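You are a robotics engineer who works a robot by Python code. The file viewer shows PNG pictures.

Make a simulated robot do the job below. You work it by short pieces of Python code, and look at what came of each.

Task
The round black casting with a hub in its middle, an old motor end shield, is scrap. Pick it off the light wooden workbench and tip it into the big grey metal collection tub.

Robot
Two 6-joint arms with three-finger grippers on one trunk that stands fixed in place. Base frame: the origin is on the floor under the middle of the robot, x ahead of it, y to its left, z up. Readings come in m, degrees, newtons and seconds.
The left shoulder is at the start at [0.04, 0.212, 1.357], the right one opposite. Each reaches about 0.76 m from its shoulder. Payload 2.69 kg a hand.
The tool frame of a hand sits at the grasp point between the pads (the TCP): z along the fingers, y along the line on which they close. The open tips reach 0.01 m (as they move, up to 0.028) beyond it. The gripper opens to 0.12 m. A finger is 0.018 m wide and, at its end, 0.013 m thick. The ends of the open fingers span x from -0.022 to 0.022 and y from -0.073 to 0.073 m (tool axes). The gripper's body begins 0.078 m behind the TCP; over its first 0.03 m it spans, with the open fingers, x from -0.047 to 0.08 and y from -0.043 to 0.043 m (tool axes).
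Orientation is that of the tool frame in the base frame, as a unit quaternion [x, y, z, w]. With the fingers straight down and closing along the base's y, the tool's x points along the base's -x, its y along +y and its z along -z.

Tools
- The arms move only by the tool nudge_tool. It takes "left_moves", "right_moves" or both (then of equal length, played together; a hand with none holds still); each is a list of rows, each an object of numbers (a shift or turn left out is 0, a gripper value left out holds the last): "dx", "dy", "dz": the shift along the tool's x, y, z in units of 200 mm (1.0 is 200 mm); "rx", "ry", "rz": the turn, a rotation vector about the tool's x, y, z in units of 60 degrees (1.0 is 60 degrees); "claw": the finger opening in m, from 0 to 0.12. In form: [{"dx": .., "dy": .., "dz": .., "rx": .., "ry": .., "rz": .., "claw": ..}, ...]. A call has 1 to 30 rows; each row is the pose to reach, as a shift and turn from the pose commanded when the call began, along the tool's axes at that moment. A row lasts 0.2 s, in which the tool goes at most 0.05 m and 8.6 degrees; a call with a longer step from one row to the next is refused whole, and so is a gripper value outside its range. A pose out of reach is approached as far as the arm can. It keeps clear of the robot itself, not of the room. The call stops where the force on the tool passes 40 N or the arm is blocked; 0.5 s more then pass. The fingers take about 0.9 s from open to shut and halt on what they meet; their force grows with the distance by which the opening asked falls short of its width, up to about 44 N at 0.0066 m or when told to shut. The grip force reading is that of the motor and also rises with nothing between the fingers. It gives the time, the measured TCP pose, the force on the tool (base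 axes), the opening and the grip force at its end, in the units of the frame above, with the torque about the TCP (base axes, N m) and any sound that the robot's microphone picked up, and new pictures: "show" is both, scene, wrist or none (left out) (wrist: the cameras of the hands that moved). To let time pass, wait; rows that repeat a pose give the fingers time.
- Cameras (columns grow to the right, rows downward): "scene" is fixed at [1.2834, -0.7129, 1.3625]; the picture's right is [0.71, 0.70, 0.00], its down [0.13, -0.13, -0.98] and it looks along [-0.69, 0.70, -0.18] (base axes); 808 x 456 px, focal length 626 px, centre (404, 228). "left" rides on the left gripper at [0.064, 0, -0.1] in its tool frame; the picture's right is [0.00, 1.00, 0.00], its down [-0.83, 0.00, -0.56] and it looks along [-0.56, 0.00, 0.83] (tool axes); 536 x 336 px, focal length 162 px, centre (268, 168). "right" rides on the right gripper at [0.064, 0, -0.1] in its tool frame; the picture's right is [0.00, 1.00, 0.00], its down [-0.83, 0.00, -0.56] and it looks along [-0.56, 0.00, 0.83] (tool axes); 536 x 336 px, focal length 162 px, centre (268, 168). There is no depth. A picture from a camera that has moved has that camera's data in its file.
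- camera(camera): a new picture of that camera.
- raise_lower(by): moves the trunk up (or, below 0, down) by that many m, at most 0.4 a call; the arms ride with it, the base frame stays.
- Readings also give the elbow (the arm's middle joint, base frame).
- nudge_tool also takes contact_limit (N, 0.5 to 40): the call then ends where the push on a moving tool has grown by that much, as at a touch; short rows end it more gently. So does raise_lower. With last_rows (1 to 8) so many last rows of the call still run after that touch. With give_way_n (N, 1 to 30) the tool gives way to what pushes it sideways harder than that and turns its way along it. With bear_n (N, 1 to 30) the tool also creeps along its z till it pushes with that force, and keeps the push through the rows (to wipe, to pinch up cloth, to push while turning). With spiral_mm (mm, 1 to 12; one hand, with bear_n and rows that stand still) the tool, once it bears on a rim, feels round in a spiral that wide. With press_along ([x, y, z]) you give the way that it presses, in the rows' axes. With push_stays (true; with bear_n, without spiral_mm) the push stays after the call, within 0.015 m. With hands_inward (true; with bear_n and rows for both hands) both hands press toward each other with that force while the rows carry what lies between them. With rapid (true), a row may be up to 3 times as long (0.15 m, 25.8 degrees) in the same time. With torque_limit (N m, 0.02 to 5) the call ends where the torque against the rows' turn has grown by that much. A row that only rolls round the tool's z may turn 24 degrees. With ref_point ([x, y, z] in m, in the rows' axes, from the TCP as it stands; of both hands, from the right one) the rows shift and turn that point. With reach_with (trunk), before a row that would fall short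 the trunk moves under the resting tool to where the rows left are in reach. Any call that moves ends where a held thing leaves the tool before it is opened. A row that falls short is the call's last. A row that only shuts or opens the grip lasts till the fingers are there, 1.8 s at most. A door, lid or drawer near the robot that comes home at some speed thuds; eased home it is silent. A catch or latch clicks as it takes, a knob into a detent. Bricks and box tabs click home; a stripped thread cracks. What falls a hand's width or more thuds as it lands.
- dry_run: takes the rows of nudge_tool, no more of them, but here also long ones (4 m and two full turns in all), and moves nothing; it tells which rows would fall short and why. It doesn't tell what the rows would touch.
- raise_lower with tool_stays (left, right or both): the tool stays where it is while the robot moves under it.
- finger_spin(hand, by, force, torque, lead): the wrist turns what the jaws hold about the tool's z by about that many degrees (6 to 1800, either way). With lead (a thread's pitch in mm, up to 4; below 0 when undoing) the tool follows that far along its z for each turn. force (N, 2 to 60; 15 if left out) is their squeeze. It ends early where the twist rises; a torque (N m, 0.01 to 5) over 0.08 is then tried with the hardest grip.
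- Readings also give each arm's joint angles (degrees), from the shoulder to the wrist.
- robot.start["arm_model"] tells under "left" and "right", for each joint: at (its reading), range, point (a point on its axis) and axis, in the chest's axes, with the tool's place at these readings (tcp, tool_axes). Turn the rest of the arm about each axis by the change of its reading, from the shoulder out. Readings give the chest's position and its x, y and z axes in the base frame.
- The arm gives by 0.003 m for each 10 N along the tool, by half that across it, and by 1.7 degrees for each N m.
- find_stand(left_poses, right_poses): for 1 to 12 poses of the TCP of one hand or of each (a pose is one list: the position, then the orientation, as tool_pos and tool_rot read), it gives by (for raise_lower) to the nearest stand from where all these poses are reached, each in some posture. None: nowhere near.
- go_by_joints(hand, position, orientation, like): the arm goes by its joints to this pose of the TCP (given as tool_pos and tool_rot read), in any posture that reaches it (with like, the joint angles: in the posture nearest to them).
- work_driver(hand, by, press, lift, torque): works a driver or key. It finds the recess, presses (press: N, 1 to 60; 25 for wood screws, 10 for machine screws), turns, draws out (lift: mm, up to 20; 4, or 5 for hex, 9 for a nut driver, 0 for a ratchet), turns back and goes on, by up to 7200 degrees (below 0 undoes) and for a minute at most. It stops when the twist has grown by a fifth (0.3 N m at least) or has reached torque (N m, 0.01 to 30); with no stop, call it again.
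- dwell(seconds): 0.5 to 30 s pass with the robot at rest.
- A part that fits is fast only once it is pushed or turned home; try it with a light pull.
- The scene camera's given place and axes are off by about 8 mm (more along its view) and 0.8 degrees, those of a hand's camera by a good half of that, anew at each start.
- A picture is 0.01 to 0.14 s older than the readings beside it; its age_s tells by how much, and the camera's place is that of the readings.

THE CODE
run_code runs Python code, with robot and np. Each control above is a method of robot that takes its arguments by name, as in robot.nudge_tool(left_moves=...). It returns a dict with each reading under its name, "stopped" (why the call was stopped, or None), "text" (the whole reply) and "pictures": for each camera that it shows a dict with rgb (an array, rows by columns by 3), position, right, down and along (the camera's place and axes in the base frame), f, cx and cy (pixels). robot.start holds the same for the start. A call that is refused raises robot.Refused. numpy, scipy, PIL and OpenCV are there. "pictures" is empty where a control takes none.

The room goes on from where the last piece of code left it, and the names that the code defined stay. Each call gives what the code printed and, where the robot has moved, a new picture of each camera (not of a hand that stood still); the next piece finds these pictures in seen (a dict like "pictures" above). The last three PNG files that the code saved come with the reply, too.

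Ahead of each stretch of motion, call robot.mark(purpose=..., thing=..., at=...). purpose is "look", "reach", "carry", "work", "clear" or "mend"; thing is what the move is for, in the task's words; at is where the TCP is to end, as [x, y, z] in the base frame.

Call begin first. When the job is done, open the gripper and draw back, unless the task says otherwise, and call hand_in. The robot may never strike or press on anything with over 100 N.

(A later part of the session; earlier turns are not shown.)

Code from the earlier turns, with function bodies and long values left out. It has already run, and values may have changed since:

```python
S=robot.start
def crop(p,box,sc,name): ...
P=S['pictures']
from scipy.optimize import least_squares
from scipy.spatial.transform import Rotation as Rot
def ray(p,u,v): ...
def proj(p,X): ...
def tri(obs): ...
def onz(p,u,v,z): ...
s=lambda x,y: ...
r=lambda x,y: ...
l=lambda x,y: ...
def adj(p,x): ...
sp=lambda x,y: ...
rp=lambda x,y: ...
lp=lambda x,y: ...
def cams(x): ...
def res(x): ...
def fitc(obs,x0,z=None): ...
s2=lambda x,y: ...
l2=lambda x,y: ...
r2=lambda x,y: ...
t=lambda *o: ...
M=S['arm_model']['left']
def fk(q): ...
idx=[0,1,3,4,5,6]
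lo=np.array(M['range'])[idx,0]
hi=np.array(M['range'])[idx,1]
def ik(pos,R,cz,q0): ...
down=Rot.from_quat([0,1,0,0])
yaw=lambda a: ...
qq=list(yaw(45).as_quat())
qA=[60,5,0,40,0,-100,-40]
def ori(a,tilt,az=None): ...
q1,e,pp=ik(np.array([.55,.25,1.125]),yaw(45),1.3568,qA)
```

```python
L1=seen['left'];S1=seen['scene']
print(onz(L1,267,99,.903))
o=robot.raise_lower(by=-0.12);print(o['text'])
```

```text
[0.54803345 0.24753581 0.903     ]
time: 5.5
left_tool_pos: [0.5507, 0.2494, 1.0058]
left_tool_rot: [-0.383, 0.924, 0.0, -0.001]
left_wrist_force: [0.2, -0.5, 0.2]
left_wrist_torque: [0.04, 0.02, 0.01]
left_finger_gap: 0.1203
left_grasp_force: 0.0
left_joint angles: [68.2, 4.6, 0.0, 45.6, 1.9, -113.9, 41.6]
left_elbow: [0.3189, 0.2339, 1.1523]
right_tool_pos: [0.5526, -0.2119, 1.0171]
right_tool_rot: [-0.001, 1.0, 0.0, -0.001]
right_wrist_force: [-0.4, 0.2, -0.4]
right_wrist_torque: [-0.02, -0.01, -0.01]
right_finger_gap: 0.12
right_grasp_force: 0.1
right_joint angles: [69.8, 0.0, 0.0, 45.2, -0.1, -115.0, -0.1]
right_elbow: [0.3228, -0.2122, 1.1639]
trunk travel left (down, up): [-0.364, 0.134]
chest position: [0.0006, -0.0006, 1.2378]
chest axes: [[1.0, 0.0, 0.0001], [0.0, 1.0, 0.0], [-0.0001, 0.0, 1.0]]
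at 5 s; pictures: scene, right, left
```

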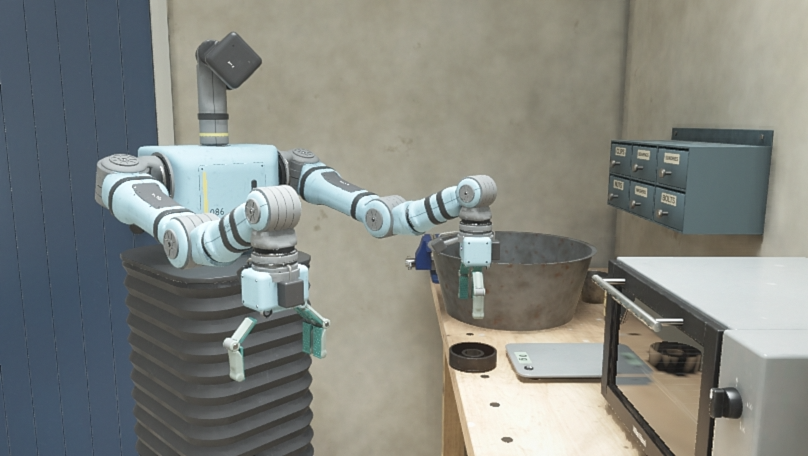

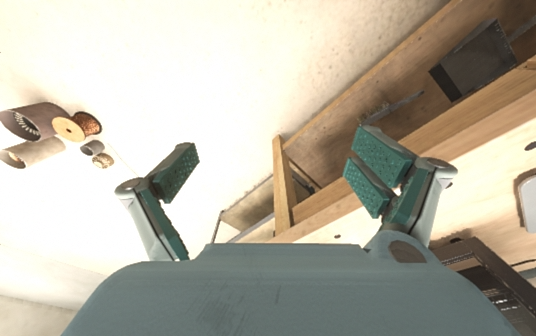

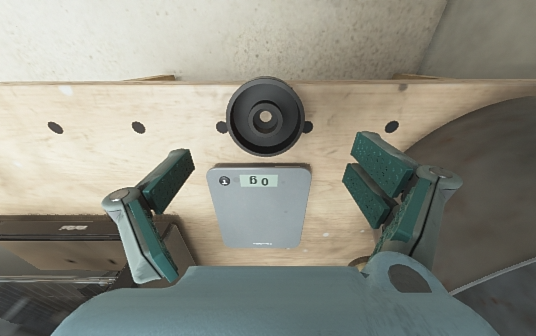

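```python
L2=seen['left'];S2=seen['scene']
crop(L1,(160,60,380,215),5,'a.png');crop(L2,(120,60,410,255),4,'b.png')
def blob(p,u,v,w=8):
    g=np.asarray(p['rgb']).astype(float).mean(2);u0,v0=int(u)-w,int(v)-w
    a=g[v0:v0+2*w+1,u0:u0+2*w+1];m=np.clip((np.percentile(a,80)*.75-a)/(np.percentile(a,80)*.75-a.min()),0,.6)
    yy,xx=np.mgrid[:a.shape[0],:a.shape[1]]
    return u0+(m*xx).sum()/m.sum()+.5,v0+(m*yy).sum()/m.sum()+.5
h={}
for n,a,b in [('h3',(178,107),(138,127)),('h4',(119,107),(55,128)),('h2',(354,106),(392,127))]:
    h[n]=(blob(L1,*a),blob(L2,*b,w=11));print(n,np.round(h[n],1),tri([(L1,*h[n][0]),(L2,*h[n][1])]))
```

```text
h3 [[177.6 107.2]
 [138.5 127.5]] (array([0.6848, 0.1343, 0.8911]), [[-0.2, -0.2], [0.2, 0.3]])
h4 [[119.1 107.6]
 [ 55.5 127.8]] (array([0.7697, 0.0513, 0.8872]), [[-0.1, -0.1], [0.2, 0.2]])
h2 [[354.4 106.6]
 [391.8 126.9]] (array([0.4356, 0.3898, 0.8761]), [[-0.3, 0.4], [0.5, -0.5]])
at 5 s; pictures: a.png, b.png
```

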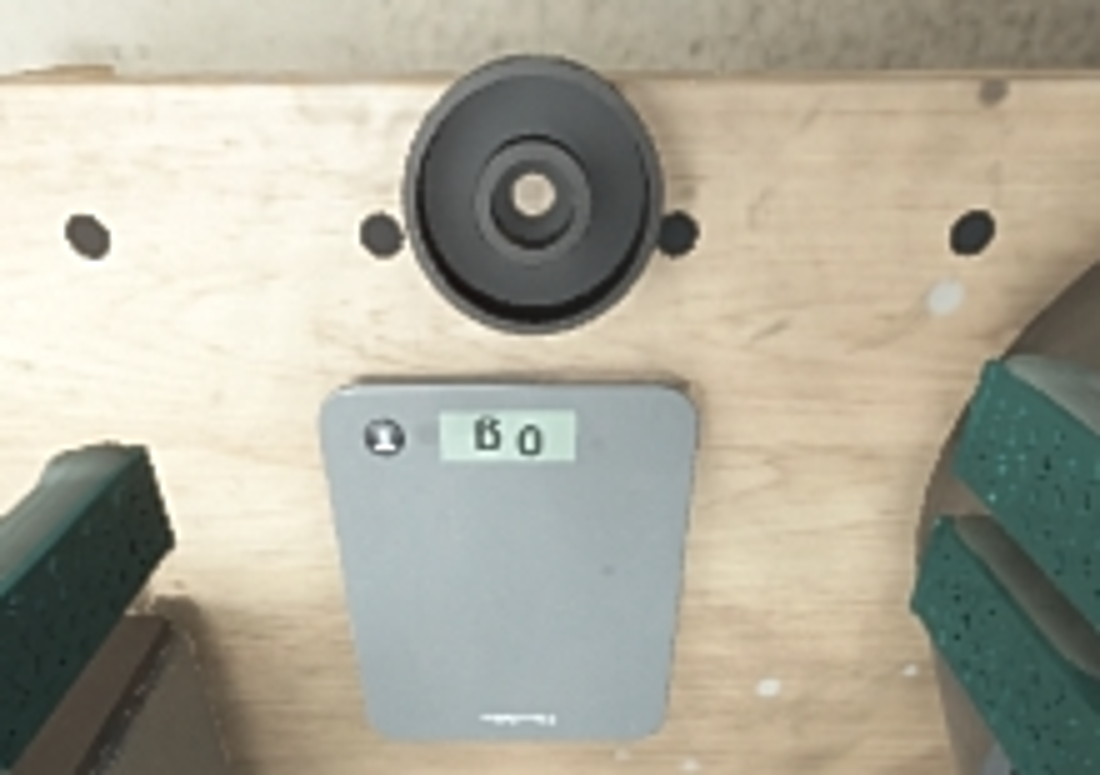

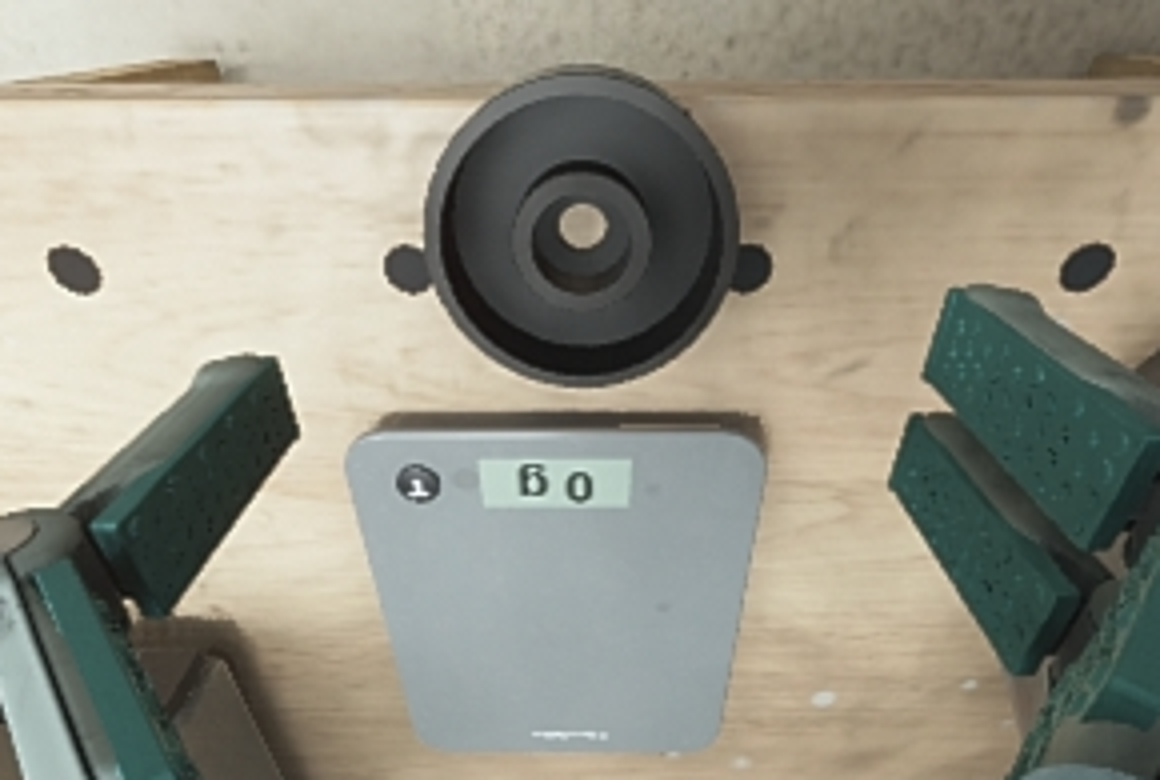

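```python
def adjc(p,x):
    B=np.array([p['right'],p['down'],p['along']]).T
    return adj(p,np.r_[B@x[:3],B@x[3:6]])
a1=lambda x,y:('L1',160+x/5,60+y/5)
a2=lambda x,y:('L2',120+x/4,60+y/4)
pts=[[s2(462,320),r2(637,497),l2(445,425),a1(533,201),a2(582,239)],
[sp(515,671),rp(444,782),lp(227,750),a1(384,438),a2(418,484)],
[sp(492,629),rp(626,686),lp(267,716),a1(508,436),a2(556,484)],
[s2(627,650),rp(364,611),a1(381,235),a2(409,268)],
[s2(420,57),lp(353,503),('L1',*h['h2'][0]),('L2',*h['h2'][1])],
[sp(379,819),lp(81,757),('L1',*h['h3'][0]),('L2',*h['h3'][1])],
[rp(683,950),lp(406,819),a1(518,719),a2(570,735)],
[('scene',*blob(P['scene'],507,439,10)),lp(12,821),('L1',*h['h4'][0]),('L2',*h['h4'][1])],
[l2(702,238),a1(677,233),a2(748,268)]]
base={'scene':(P['scene'],0),'right':(P['right'],1),'left':(P['left'],2),'L1':(L1,2),'L2':(L2,2)}
def cams(x):
    C={n:adjc(p,x[6*i:6*i+6]) for n,(p,i) in base.items()}
    for j,n in enumerate(['left','L1','L2']):C[n]=adj(C[n],x[18+6*j:24+6*j])
    return C
def res(x):
    C=cams(x);o=[]
    for i in range(3):
        k=1 if i==0 else .6
        o+=list(x[6*i:6*i+3]/(.006*k))+list(x[6*i+3:6*i+6]/(np.radians(.6)*k))
    for j in range(3):o+=list(x[18+6*j:21+6*j]/.0005)+list(x[21+6*j:24+6*j]/.002)
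    X=x[36:].reshape(-1,3)
    for Xi,ob in zip(X,pts):
        for n,u,v in ob:o+=list((proj(C[n],Xi)[0]-[u,v])/.4)
    o+=[(X[3,2]-X[k,2])/.0005 for k in(4,5,7,8)]+[(X[1,2]-X[2,2])/.001,(X[6,2]-X[2,2])/.001]
    return o
x0=np.r_[np.zeros(36),np.concatenate([tri([(base[n][0],u,v) for n,u,v in ob])[0] for ob in pts])]
sol=least_squares(res,x0);print(sol.cost,np.abs(sol.fun).max());print(np.round(sol.x[36:].reshape(-1,3),4))
cov=np.linalg.inv(sol.jac.T@sol.jac);print(np.sqrt(np.diag(cov))[36:39],np.round(sol.x[12:18],4))
C=cams(sol.x)
print(fitc([a2(424,230),a2(740,230),a2(582,387),a2(582,76),a1(402,200),a1(664,200),a1(533,335),s2(128,280),s2(795,295),s2(450,172),s2(470,408)],[.55,.25,.05,.91]))
print('tub',fitc([sp(110,180),sp(789,203),sp(420,123),sp(480,258),lp(354,590),lp(860,127),lp(1160,380),lp(660,833),lp(520,258),lp(1060,200),lp(450,765)],[.35,.55,.2,1.05]))
```

```text
11.225891415905492 1.2261333611243161
[[0.5512 0.246  0.904 ]
 [0.6686 0.2688 0.899 ]
 [0.6294 0.3077 0.8988]
 [0.6069 0.2141 0.8803]
 [0.4381 0.3829 0.8804]
 [0.6919 0.1297 0.8802]
 [0.7519 0.4323 0.8989]
 [0.7769 0.0452 0.8803]
 [0.5222 0.2989 0.8803]]
[0.00199971 0.00202223 0.00303153] [ 0.0012 -0.0011  0.0015  0.0026 -0.0077 -0.0031]
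(array([0.5521, 0.247 , 0.0473, 0.9088]), array([ 0.0004,  0.0001,  0.0005, -0.0008,  0.0002,  0.0006,  0.0003,
        0.0009, -0.0005, -0.0009, -0.0008]))
tub (array([0.4013, 0.5873, 0.2066, 1.0529]), array([ 0.0029,  0.0011,  0.0031,  0.003 , -0.0004, -0.0004, -0.0004,
       -0.0004, -0.0005, -0.0039, -0.004 ]))
at 5 s; pictures: none, as the robot has not moved
```

```python
def rows(o,poses):
    p0=np.array(o['left_tool_pos']);R0=Rot.from_quat(o['left_tool_rot']);out=[]
    for p,R,c in poses:
        d=R0.inv().apply(np.array(p)-p0)/.2;w=np.degrees((R0.inv()*R).as_rotvec())/60
        row=dict(zip(['dx','dy','dz','rx','ry','rz'],[float(v) for v in np.r_[d,w]]))
        if c is not None:row['claw']=float(c)
        out.append(row)
    return out
p0=np.array(o['left_tool_pos']);G=np.array([.551,.247,.905])
ps=[(p0+(G-p0)*u,yaw(45),None) for u in(.12,.36,.62,.82,.95,1)]+[(G,yaw(45),.08)]
robot.mark(purpose="reach",thing="round black casting (motor end shield)",at=G.tolist())
o=robot.nudge_tool(left_moves=rows(o,ps));print(o['text'])
```

```text
time: 7.7
left_tool_pos: [0.5527, 0.2473, 0.9058]
left_tool_rot: [-0.384, 0.924, -0.002, -0.001]
left_wrist_force: [1.8, -1.6, 2.6]
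left_wrist_torque: [-0.06, -0.04, -0.02]
left_finger_gap: 0.0952
left_grasp_force: 44.0
left_joint angles: [61.9, 4.1, 0.0, 35.2, 2.1, -97.0, 41.7]
left_elbow: [0.3114, 0.2299, 1.1217]
right_tool_pos: [0.5527, -0.2131, 1.0159]
right_tool_rot: [-0.001, 1.0, 0.001, -0.001]
right_wrist_force: [-0.6, 0.1, 0.3]
right_wrist_torque: [-0.01, -0.01, 0.03]
right_finger_gap: 0.12
right_grasp_force: 0.0
right_joint angles: [69.6, 0.0, 0.0, 45.3, -0.1, -114.9, -0.1]
right_elbow: [0.324, -0.2102, 1.1579]
left joints allow a turn about the tool's z of: [210.0, -130.0]
trunk travel left (down, up): [-0.364, 0.134]
chest position: [0.0018, 0.0001, 1.2363]
chest axes: [[1.0, -0.0002, -0.0006], [0.0002, 1.0, 0.0002], [0.0006, -0.0002, 1.0]]
at 8 s; pictures: scene, left
```

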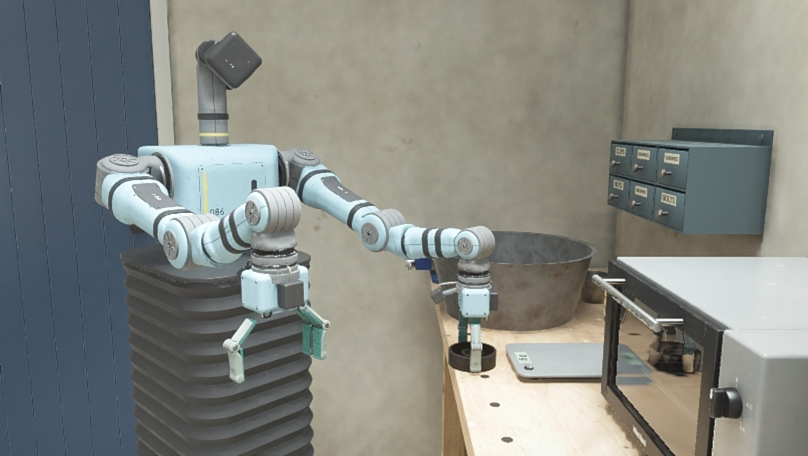

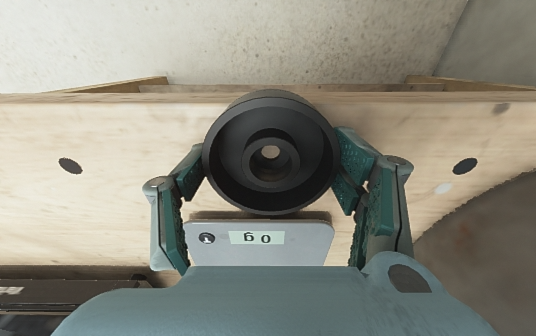

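```python
T=np.array([.381,.565,.905])
robot.mark(purpose="carry",thing="round black casting, into the grey metal collection tub",at=T.tolist())
o=robot.raise_lower(by=0.12);print(o['text'])
cz=o['chest position'][2]
for pos in [(.55,.247,1.03),(.545,.29,1.115),(.51,.41,1.125),(.44,.52,1.125),(.395,.575,1.11),(.385,.565,1.0),(.381,.565,.905),(.372,.555,.905),(.368,.55,.905)]:
    q,e,pp=ik(np.array(pos),yaw(45),cz,qA);print(pos,np.round(q),round(e,4),'elbow',np.round(pp[3],3),'fore',np.round(pp[4],3))
```

```text
time: 9.9
left_tool_pos: [0.5509, 0.2484, 1.0233]
left_tool_rot: [-0.383, 0.924, 0.0, -0.001]
left_wrist_force: [0.6, -0.5, -5.9]
left_wrist_torque: [-0.02, -0.02, 0.0]
left_finger_gap: 0.0952
left_grasp_force: 43.9
left_joint angles: [61.6, 4.0, 0.0, 35.3, 2.0, -97.1, 41.8]
left_elbow: [0.3087, 0.2333, 1.2424]
right_tool_pos: [0.5525, -0.2108, 1.135]
right_tool_rot: [-0.001, 1.0, -0.002, -0.002]
right_wrist_force: [0.1, -0.9, 0.5]
right_wrist_torque: [-0.05, 0.0, 0.0]
right_finger_gap: 0.12
right_grasp_force: 0.0
right_joint angles: [69.5, -0.1, 0.0, 45.5, -0.1, -115.1, 0.0]
right_elbow: [0.3209, -0.212, 1.2793]
trunk travel left (down, up): [-0.484, 0.014]
chest position: [0.0012, -0.0004, 1.3555]
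chest axes: [[1.0, 0.0, -0.001], [0.0, 1.0, -0.0004], [0.001, 0.0004, 1.0]]
(0.55, 0.247, 1.03) [ 61.   4.   0.  38.   2. -99.  42.] 0.0 elbow [0.31  0.233 1.239] fore [0.39  0.238 1.224]
(0.545, 0.29, 1.115) [  66.    9.    0.   47.    4. -113.   38.] 0.0 elbow [0.317 0.26  1.266] fore [0.397 0.272 1.271]
(0.51, 0.41, 1.125) [  65.   25.    0.   48.   11. -115.   27.] 0.0 elbow [0.295 0.335 1.27 ] fore [0.37  0.365 1.277]
(0.44, 0.52, 1.125) [  59.   41.    0.   51.   22. -115.   17.] 0.001 elbow [0.244 0.406 1.267] fore [0.31  0.453 1.276]
(0.395, 0.575, 1.11) [  54.   50.    0.   49.   29. -111.   12.] 0.0 elbow [0.208 0.438 1.267] fore [0.268 0.493 1.272]
(0.385, 0.565, 1.0) [ 39.  48.   0.  47.  35. -96.  14.] 0.0 elbow [0.187 0.429 1.22 ] fore [0.246 0.483 1.205]
(0.381, 0.565, 0.905) [ 49.  41.   0.  12.  27. -70.   2.] 0.0047 elbow [0.225 0.404 1.23 ] fore [0.264 0.457 1.181]
(0.372, 0.555, 0.905) [ 38.  42.   0.  29.  32. -77.   8.] 0.0 elbow [0.198 0.407 1.201] fore [0.245 0.46  1.161]
(0.368, 0.55, 0.905) [ 34.  42.   0.  36.  35. -80.  11.] 0.0 elbow [0.184 0.409 1.19 ] fore [0.235 0.462 1.154]
at 10 s; pictures: scene, right, left
```

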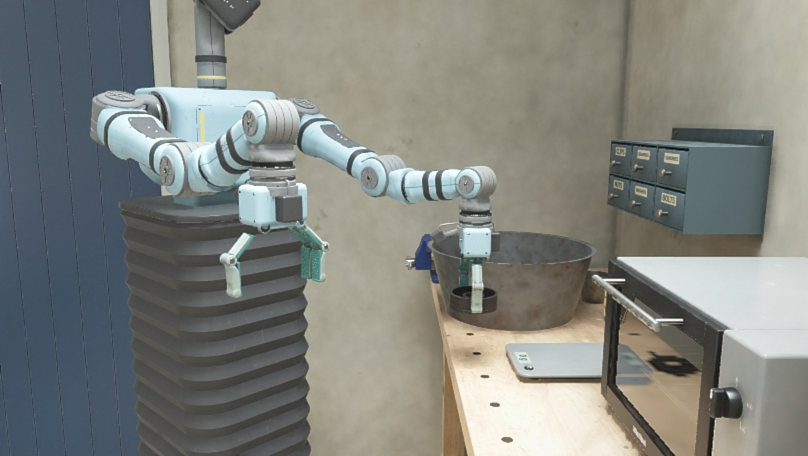

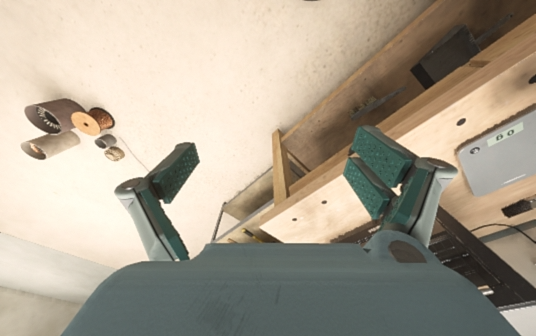

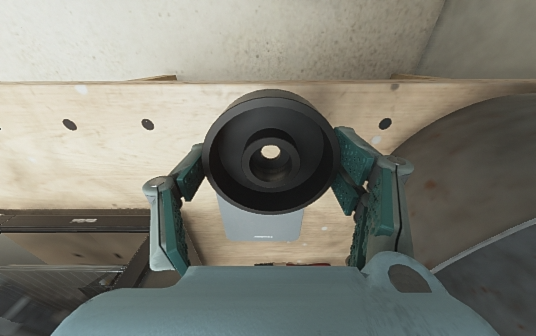

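```python
from scipy.interpolate import PchipInterpolator
def path(W,n,ramp=4):
    W=np.array(W,float);s_=np.r_[0,np.cumsum(np.linalg.norm(np.diff(W,axis=0),axis=1))]
    f=PchipInterpolator(s_,W);k=np.arange(n)
    v=np.minimum(1,np.minimum((k+1)/ramp,(n-k)/ramp));return f(np.cumsum(v)/v.sum()*s_[-1])
W=[o['left_tool_pos'],(.549,.268,1.085),(.538,.33,1.119),(.507,.422,1.121),(.45,.507,1.115),(.398,.55,1.075),(.378,.557,1.0),(.373,.555,.93)]
pp_=path(W,21)
print(np.round(np.c_[pp_,np.linalg.norm(pp_[:,:2]-[.401,.587],axis=1)],3))
rw=rows(o,[(p,yaw(45),None) for p in pp_])
d=robot.dry_run(left_moves=rw);print(d['text'])
```

```text
[[0.551 0.249 1.032 0.37 ]
 [0.551 0.252 1.049 0.367]
 [0.55  0.26  1.072 0.359]
 [0.548 0.276 1.094 0.344]
 [0.543 0.304 1.112 0.317]
 [0.537 0.334 1.119 0.287]
 [0.529 0.364 1.12  0.257]
 [0.519 0.394 1.121 0.226]
 [0.507 0.423 1.121 0.195]
 [0.492 0.451 1.12  0.164]
 [0.474 0.478 1.119 0.131]
 [0.455 0.502 1.116 0.101]
 [0.434 0.523 1.108 0.072]
 [0.411 0.542 1.091 0.046]
 [0.395 0.551 1.07  0.036]
 [0.386 0.555 1.041 0.036]
 [0.379 0.557 1.008 0.037]
 [0.376 0.557 0.977 0.039]
 [0.374 0.556 0.954 0.041]
 [0.373 0.556 0.938 0.042]
 [0.373 0.555 0.93  0.043]]
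every row is in reach
at 10 s; pictures: scene
```

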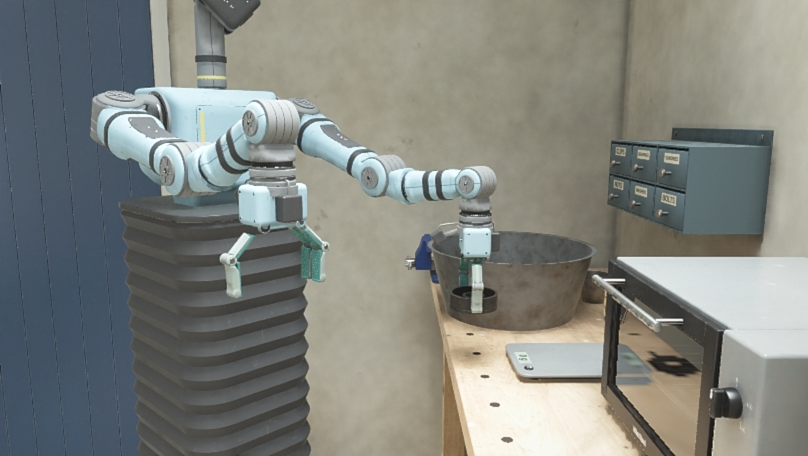

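```python
robot.mark(purpose="carry",thing="round black casting, into the grey metal collection tub",at=[.373,.555,.908])
o=robot.nudge_tool(left_moves=rw);print(o['stopped']);print(o['text'])
```

```text
None
time: 15.2
left_tool_pos: [0.3735, 0.5542, 0.9316]
left_tool_rot: [-0.384, 0.923, 0.001, 0.002]
left_wrist_force: [0.4, -0.9, -6.4]
left_wrist_torque: [-0.03, -0.01, -0.01]
left_finger_gap: 0.0952
left_grasp_force: 43.6
left_joint angles: [33.0, 44.1, 0.0, 42.2, 35.7, -85.1, 13.9]
left_elbow: [0.1782, 0.4167, 1.1972]
right_tool_pos: [0.5531, -0.2107, 1.1365]
right_tool_rot: [-0.001, 1.0, -0.002, -0.001]
right_wrist_force: [0.2, -0.1, -0.4]
right_wrist_torque: [-0.02, 0.04, 0.01]
right_finger_gap: 0.12
right_grasp_force: 0.0
right_joint angles: [69.6, 0.0, 0.0, 45.6, -0.1, -115.3, -0.1]
right_elbow: [0.3209, -0.212, 1.2793]
left joints allow a turn about the tool's z of: [180.0, -160.0]
trunk travel left (down, up): [-0.484, 0.014]
chest position: [0.0016, 0.0024, 1.3555]
chest axes: [[1.0, 0.0, -0.0009], [0.0, 1.0, -0.0011], [0.0009, 0.0011, 1.0]]
at 15 s; pictures: scene, left
```

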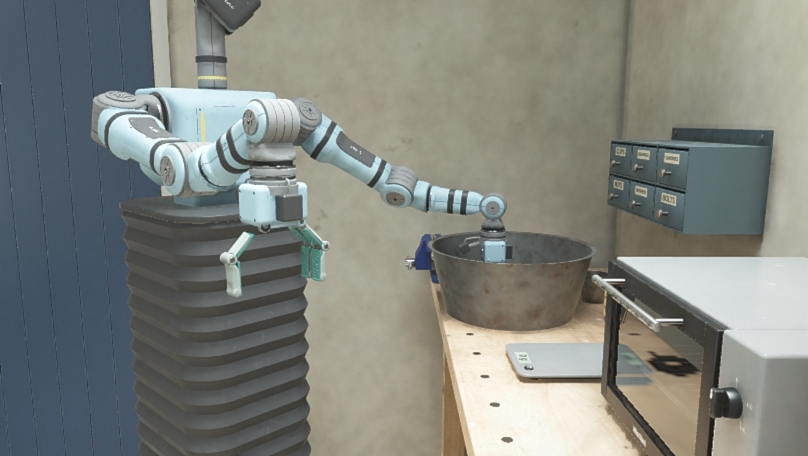

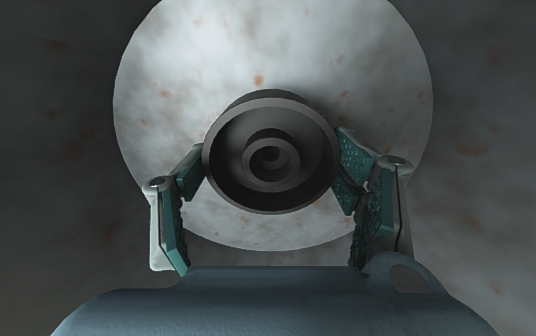

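```python
o=robot.nudge_tool(left_moves=[{'dz':d/.2} for d in(.005,.010,.014,.017,.020,.023,.026,.029)],contact_limit=4);print(o['stopped']);print(o['text'])
```

```text
stopped in row 8 (left hand): the force on the tool changed by as much as was asked; the commanded pose now lies on the row's line, as far along as the tool got
time: 17.3
left_tool_pos: [0.3736, 0.5555, 0.9086]
left_tool_rot: [-0.384, 0.923, 0.0, 0.002]
left_wrist_force: [-0.5, -0.2, -6.7]
left_wrist_torque: [0.0, -0.02, -0.01]
left_finger_gap: 0.0952
left_grasp_force: 44.0
left_joint angles: [36.4, 42.1, 0.0, 32.6, 33.2, -79.1, 10.1]
left_elbow: [0.191, 0.4038, 1.1979]
right_tool_pos: [0.5532, -0.2105, 1.1366]
right_tool_rot: [-0.001, 1.0, -0.002, -0.001]
right_wrist_force: [0.3, 0.5, -0.7]
right_wrist_torque: [0.0, 0.03, -0.02]
right_finger_gap: 0.12
right_grasp_force: 0.1
right_joint angles: [69.6, 0.0, 0.0, 45.6, -0.1, -115.3, -0.1]
right_elbow: [0.3209, -0.212, 1.2793]
left joints allow a turn about the tool's z of: [180.0, -160.0]
trunk travel left (down, up): [-0.483, 0.015]
chest position: [0.0016, 0.0027, 1.3555]
chest axes: [[1.0, 0.0, -0.0009], [0.0, 1.0, -0.0013], [0.0009, 0.0013, 1.0]]
stopped in row 8 (left hand): the force on the tool changed by as much as was asked; the commanded pose now lies on the row's line, as far along as the tool got
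at 17 s; pictures: scene, left
```

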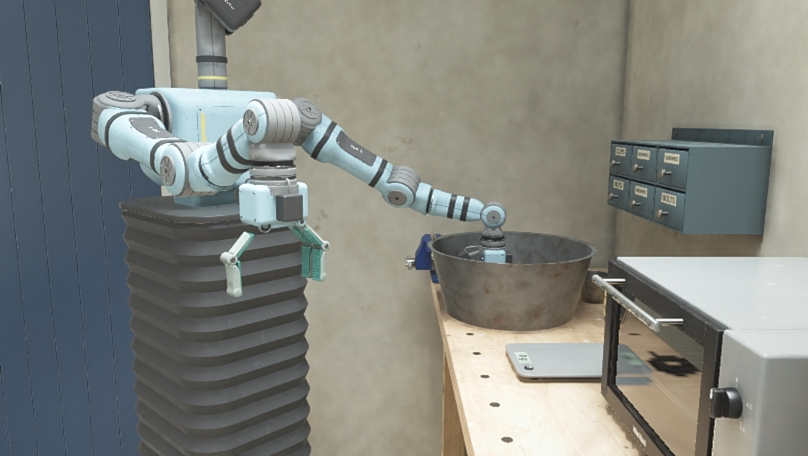

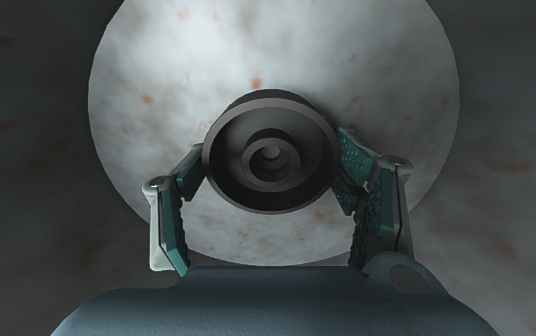

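```python
p0=np.array(o['left_tool_pos']);R0=Rot.from_quat(o['left_tool_rot']);E=[.39,.565,1.125]
pp_=path([p0,p0+[0,0,.06],E],9,ramp=3)
rw=rows(o,[(p0,R0,.12)]+[(p,R0,None) for p in pp_])
d=robot.dry_run(left_moves=rw);print(d['text'])
if 'every row is in reach' in d['text']:
    robot.mark(purpose="clear",thing="round black casting in the grey metal collection tub",at=E)
    o=robot.nudge_tool(left_moves=rw);print(o['stopped']);print(o['text'])
```

```text
every row is in reach
None
time: 20.1
left_tool_pos: [0.39, 0.564, 1.1245]
left_tool_rot: [-0.383, 0.924, 0.0, 0.0]
left_wrist_force: [-0.4, -0.5, -0.6]
left_wrist_torque: [0.01, -0.02, 0.01]
left_finger_gap: 0.1197
left_grasp_force: 0.1
left_joint angles: [51.2, 51.7, 0.0, 56.0, 33.0, -115.3, 16.0]
left_elbow: [0.1988, 0.4416, 1.2661]
right_tool_pos: [0.5522, -0.2126, 1.1361]
right_tool_rot: [-0.001, 1.0, -0.002, -0.001]
right_wrist_force: [0.4, -0.9, 0.0]
right_wrist_torque: [0.0, -0.02, 0.0]
right_finger_gap: 0.12
right_grasp_force: 0.1
right_joint angles: [69.6, 0.0, 0.0, 45.6, -0.1, -115.3, -0.1]
right_elbow: [0.3209, -0.212, 1.2793]
left joints allow a turn about the tool's z of: [180.0, -150.0]
trunk travel left (down, up): [-0.483, 0.015]
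chest position: [0.0009, 0.0002, 1.3566]
chest axes: [[1.0, 0.0, -0.0004], [0.0, 1.0, -0.0002], [0.0004, 0.0002, 1.0]]
at 20 s; pictures: scene, left
```

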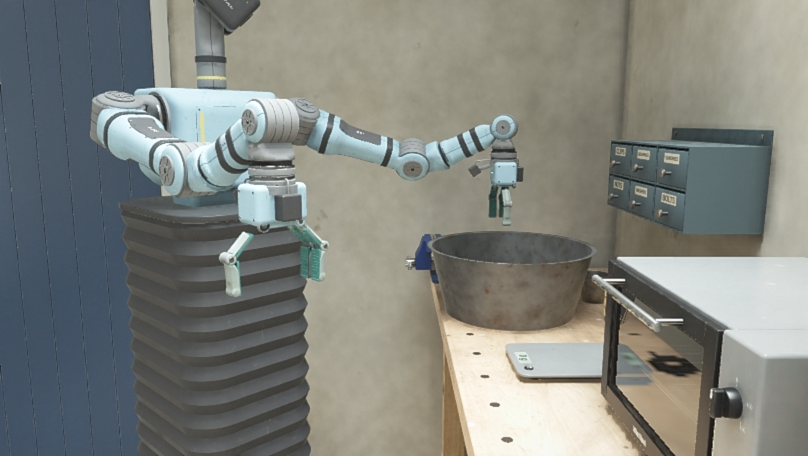

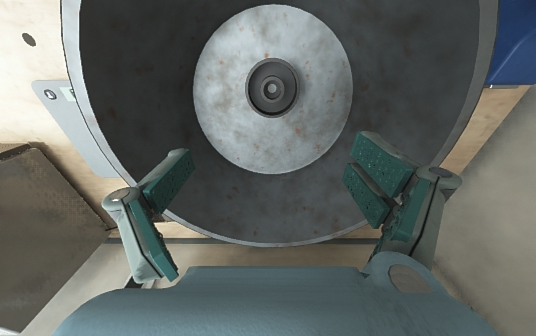

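Request:
hand_in()

```text
Handed in.
```

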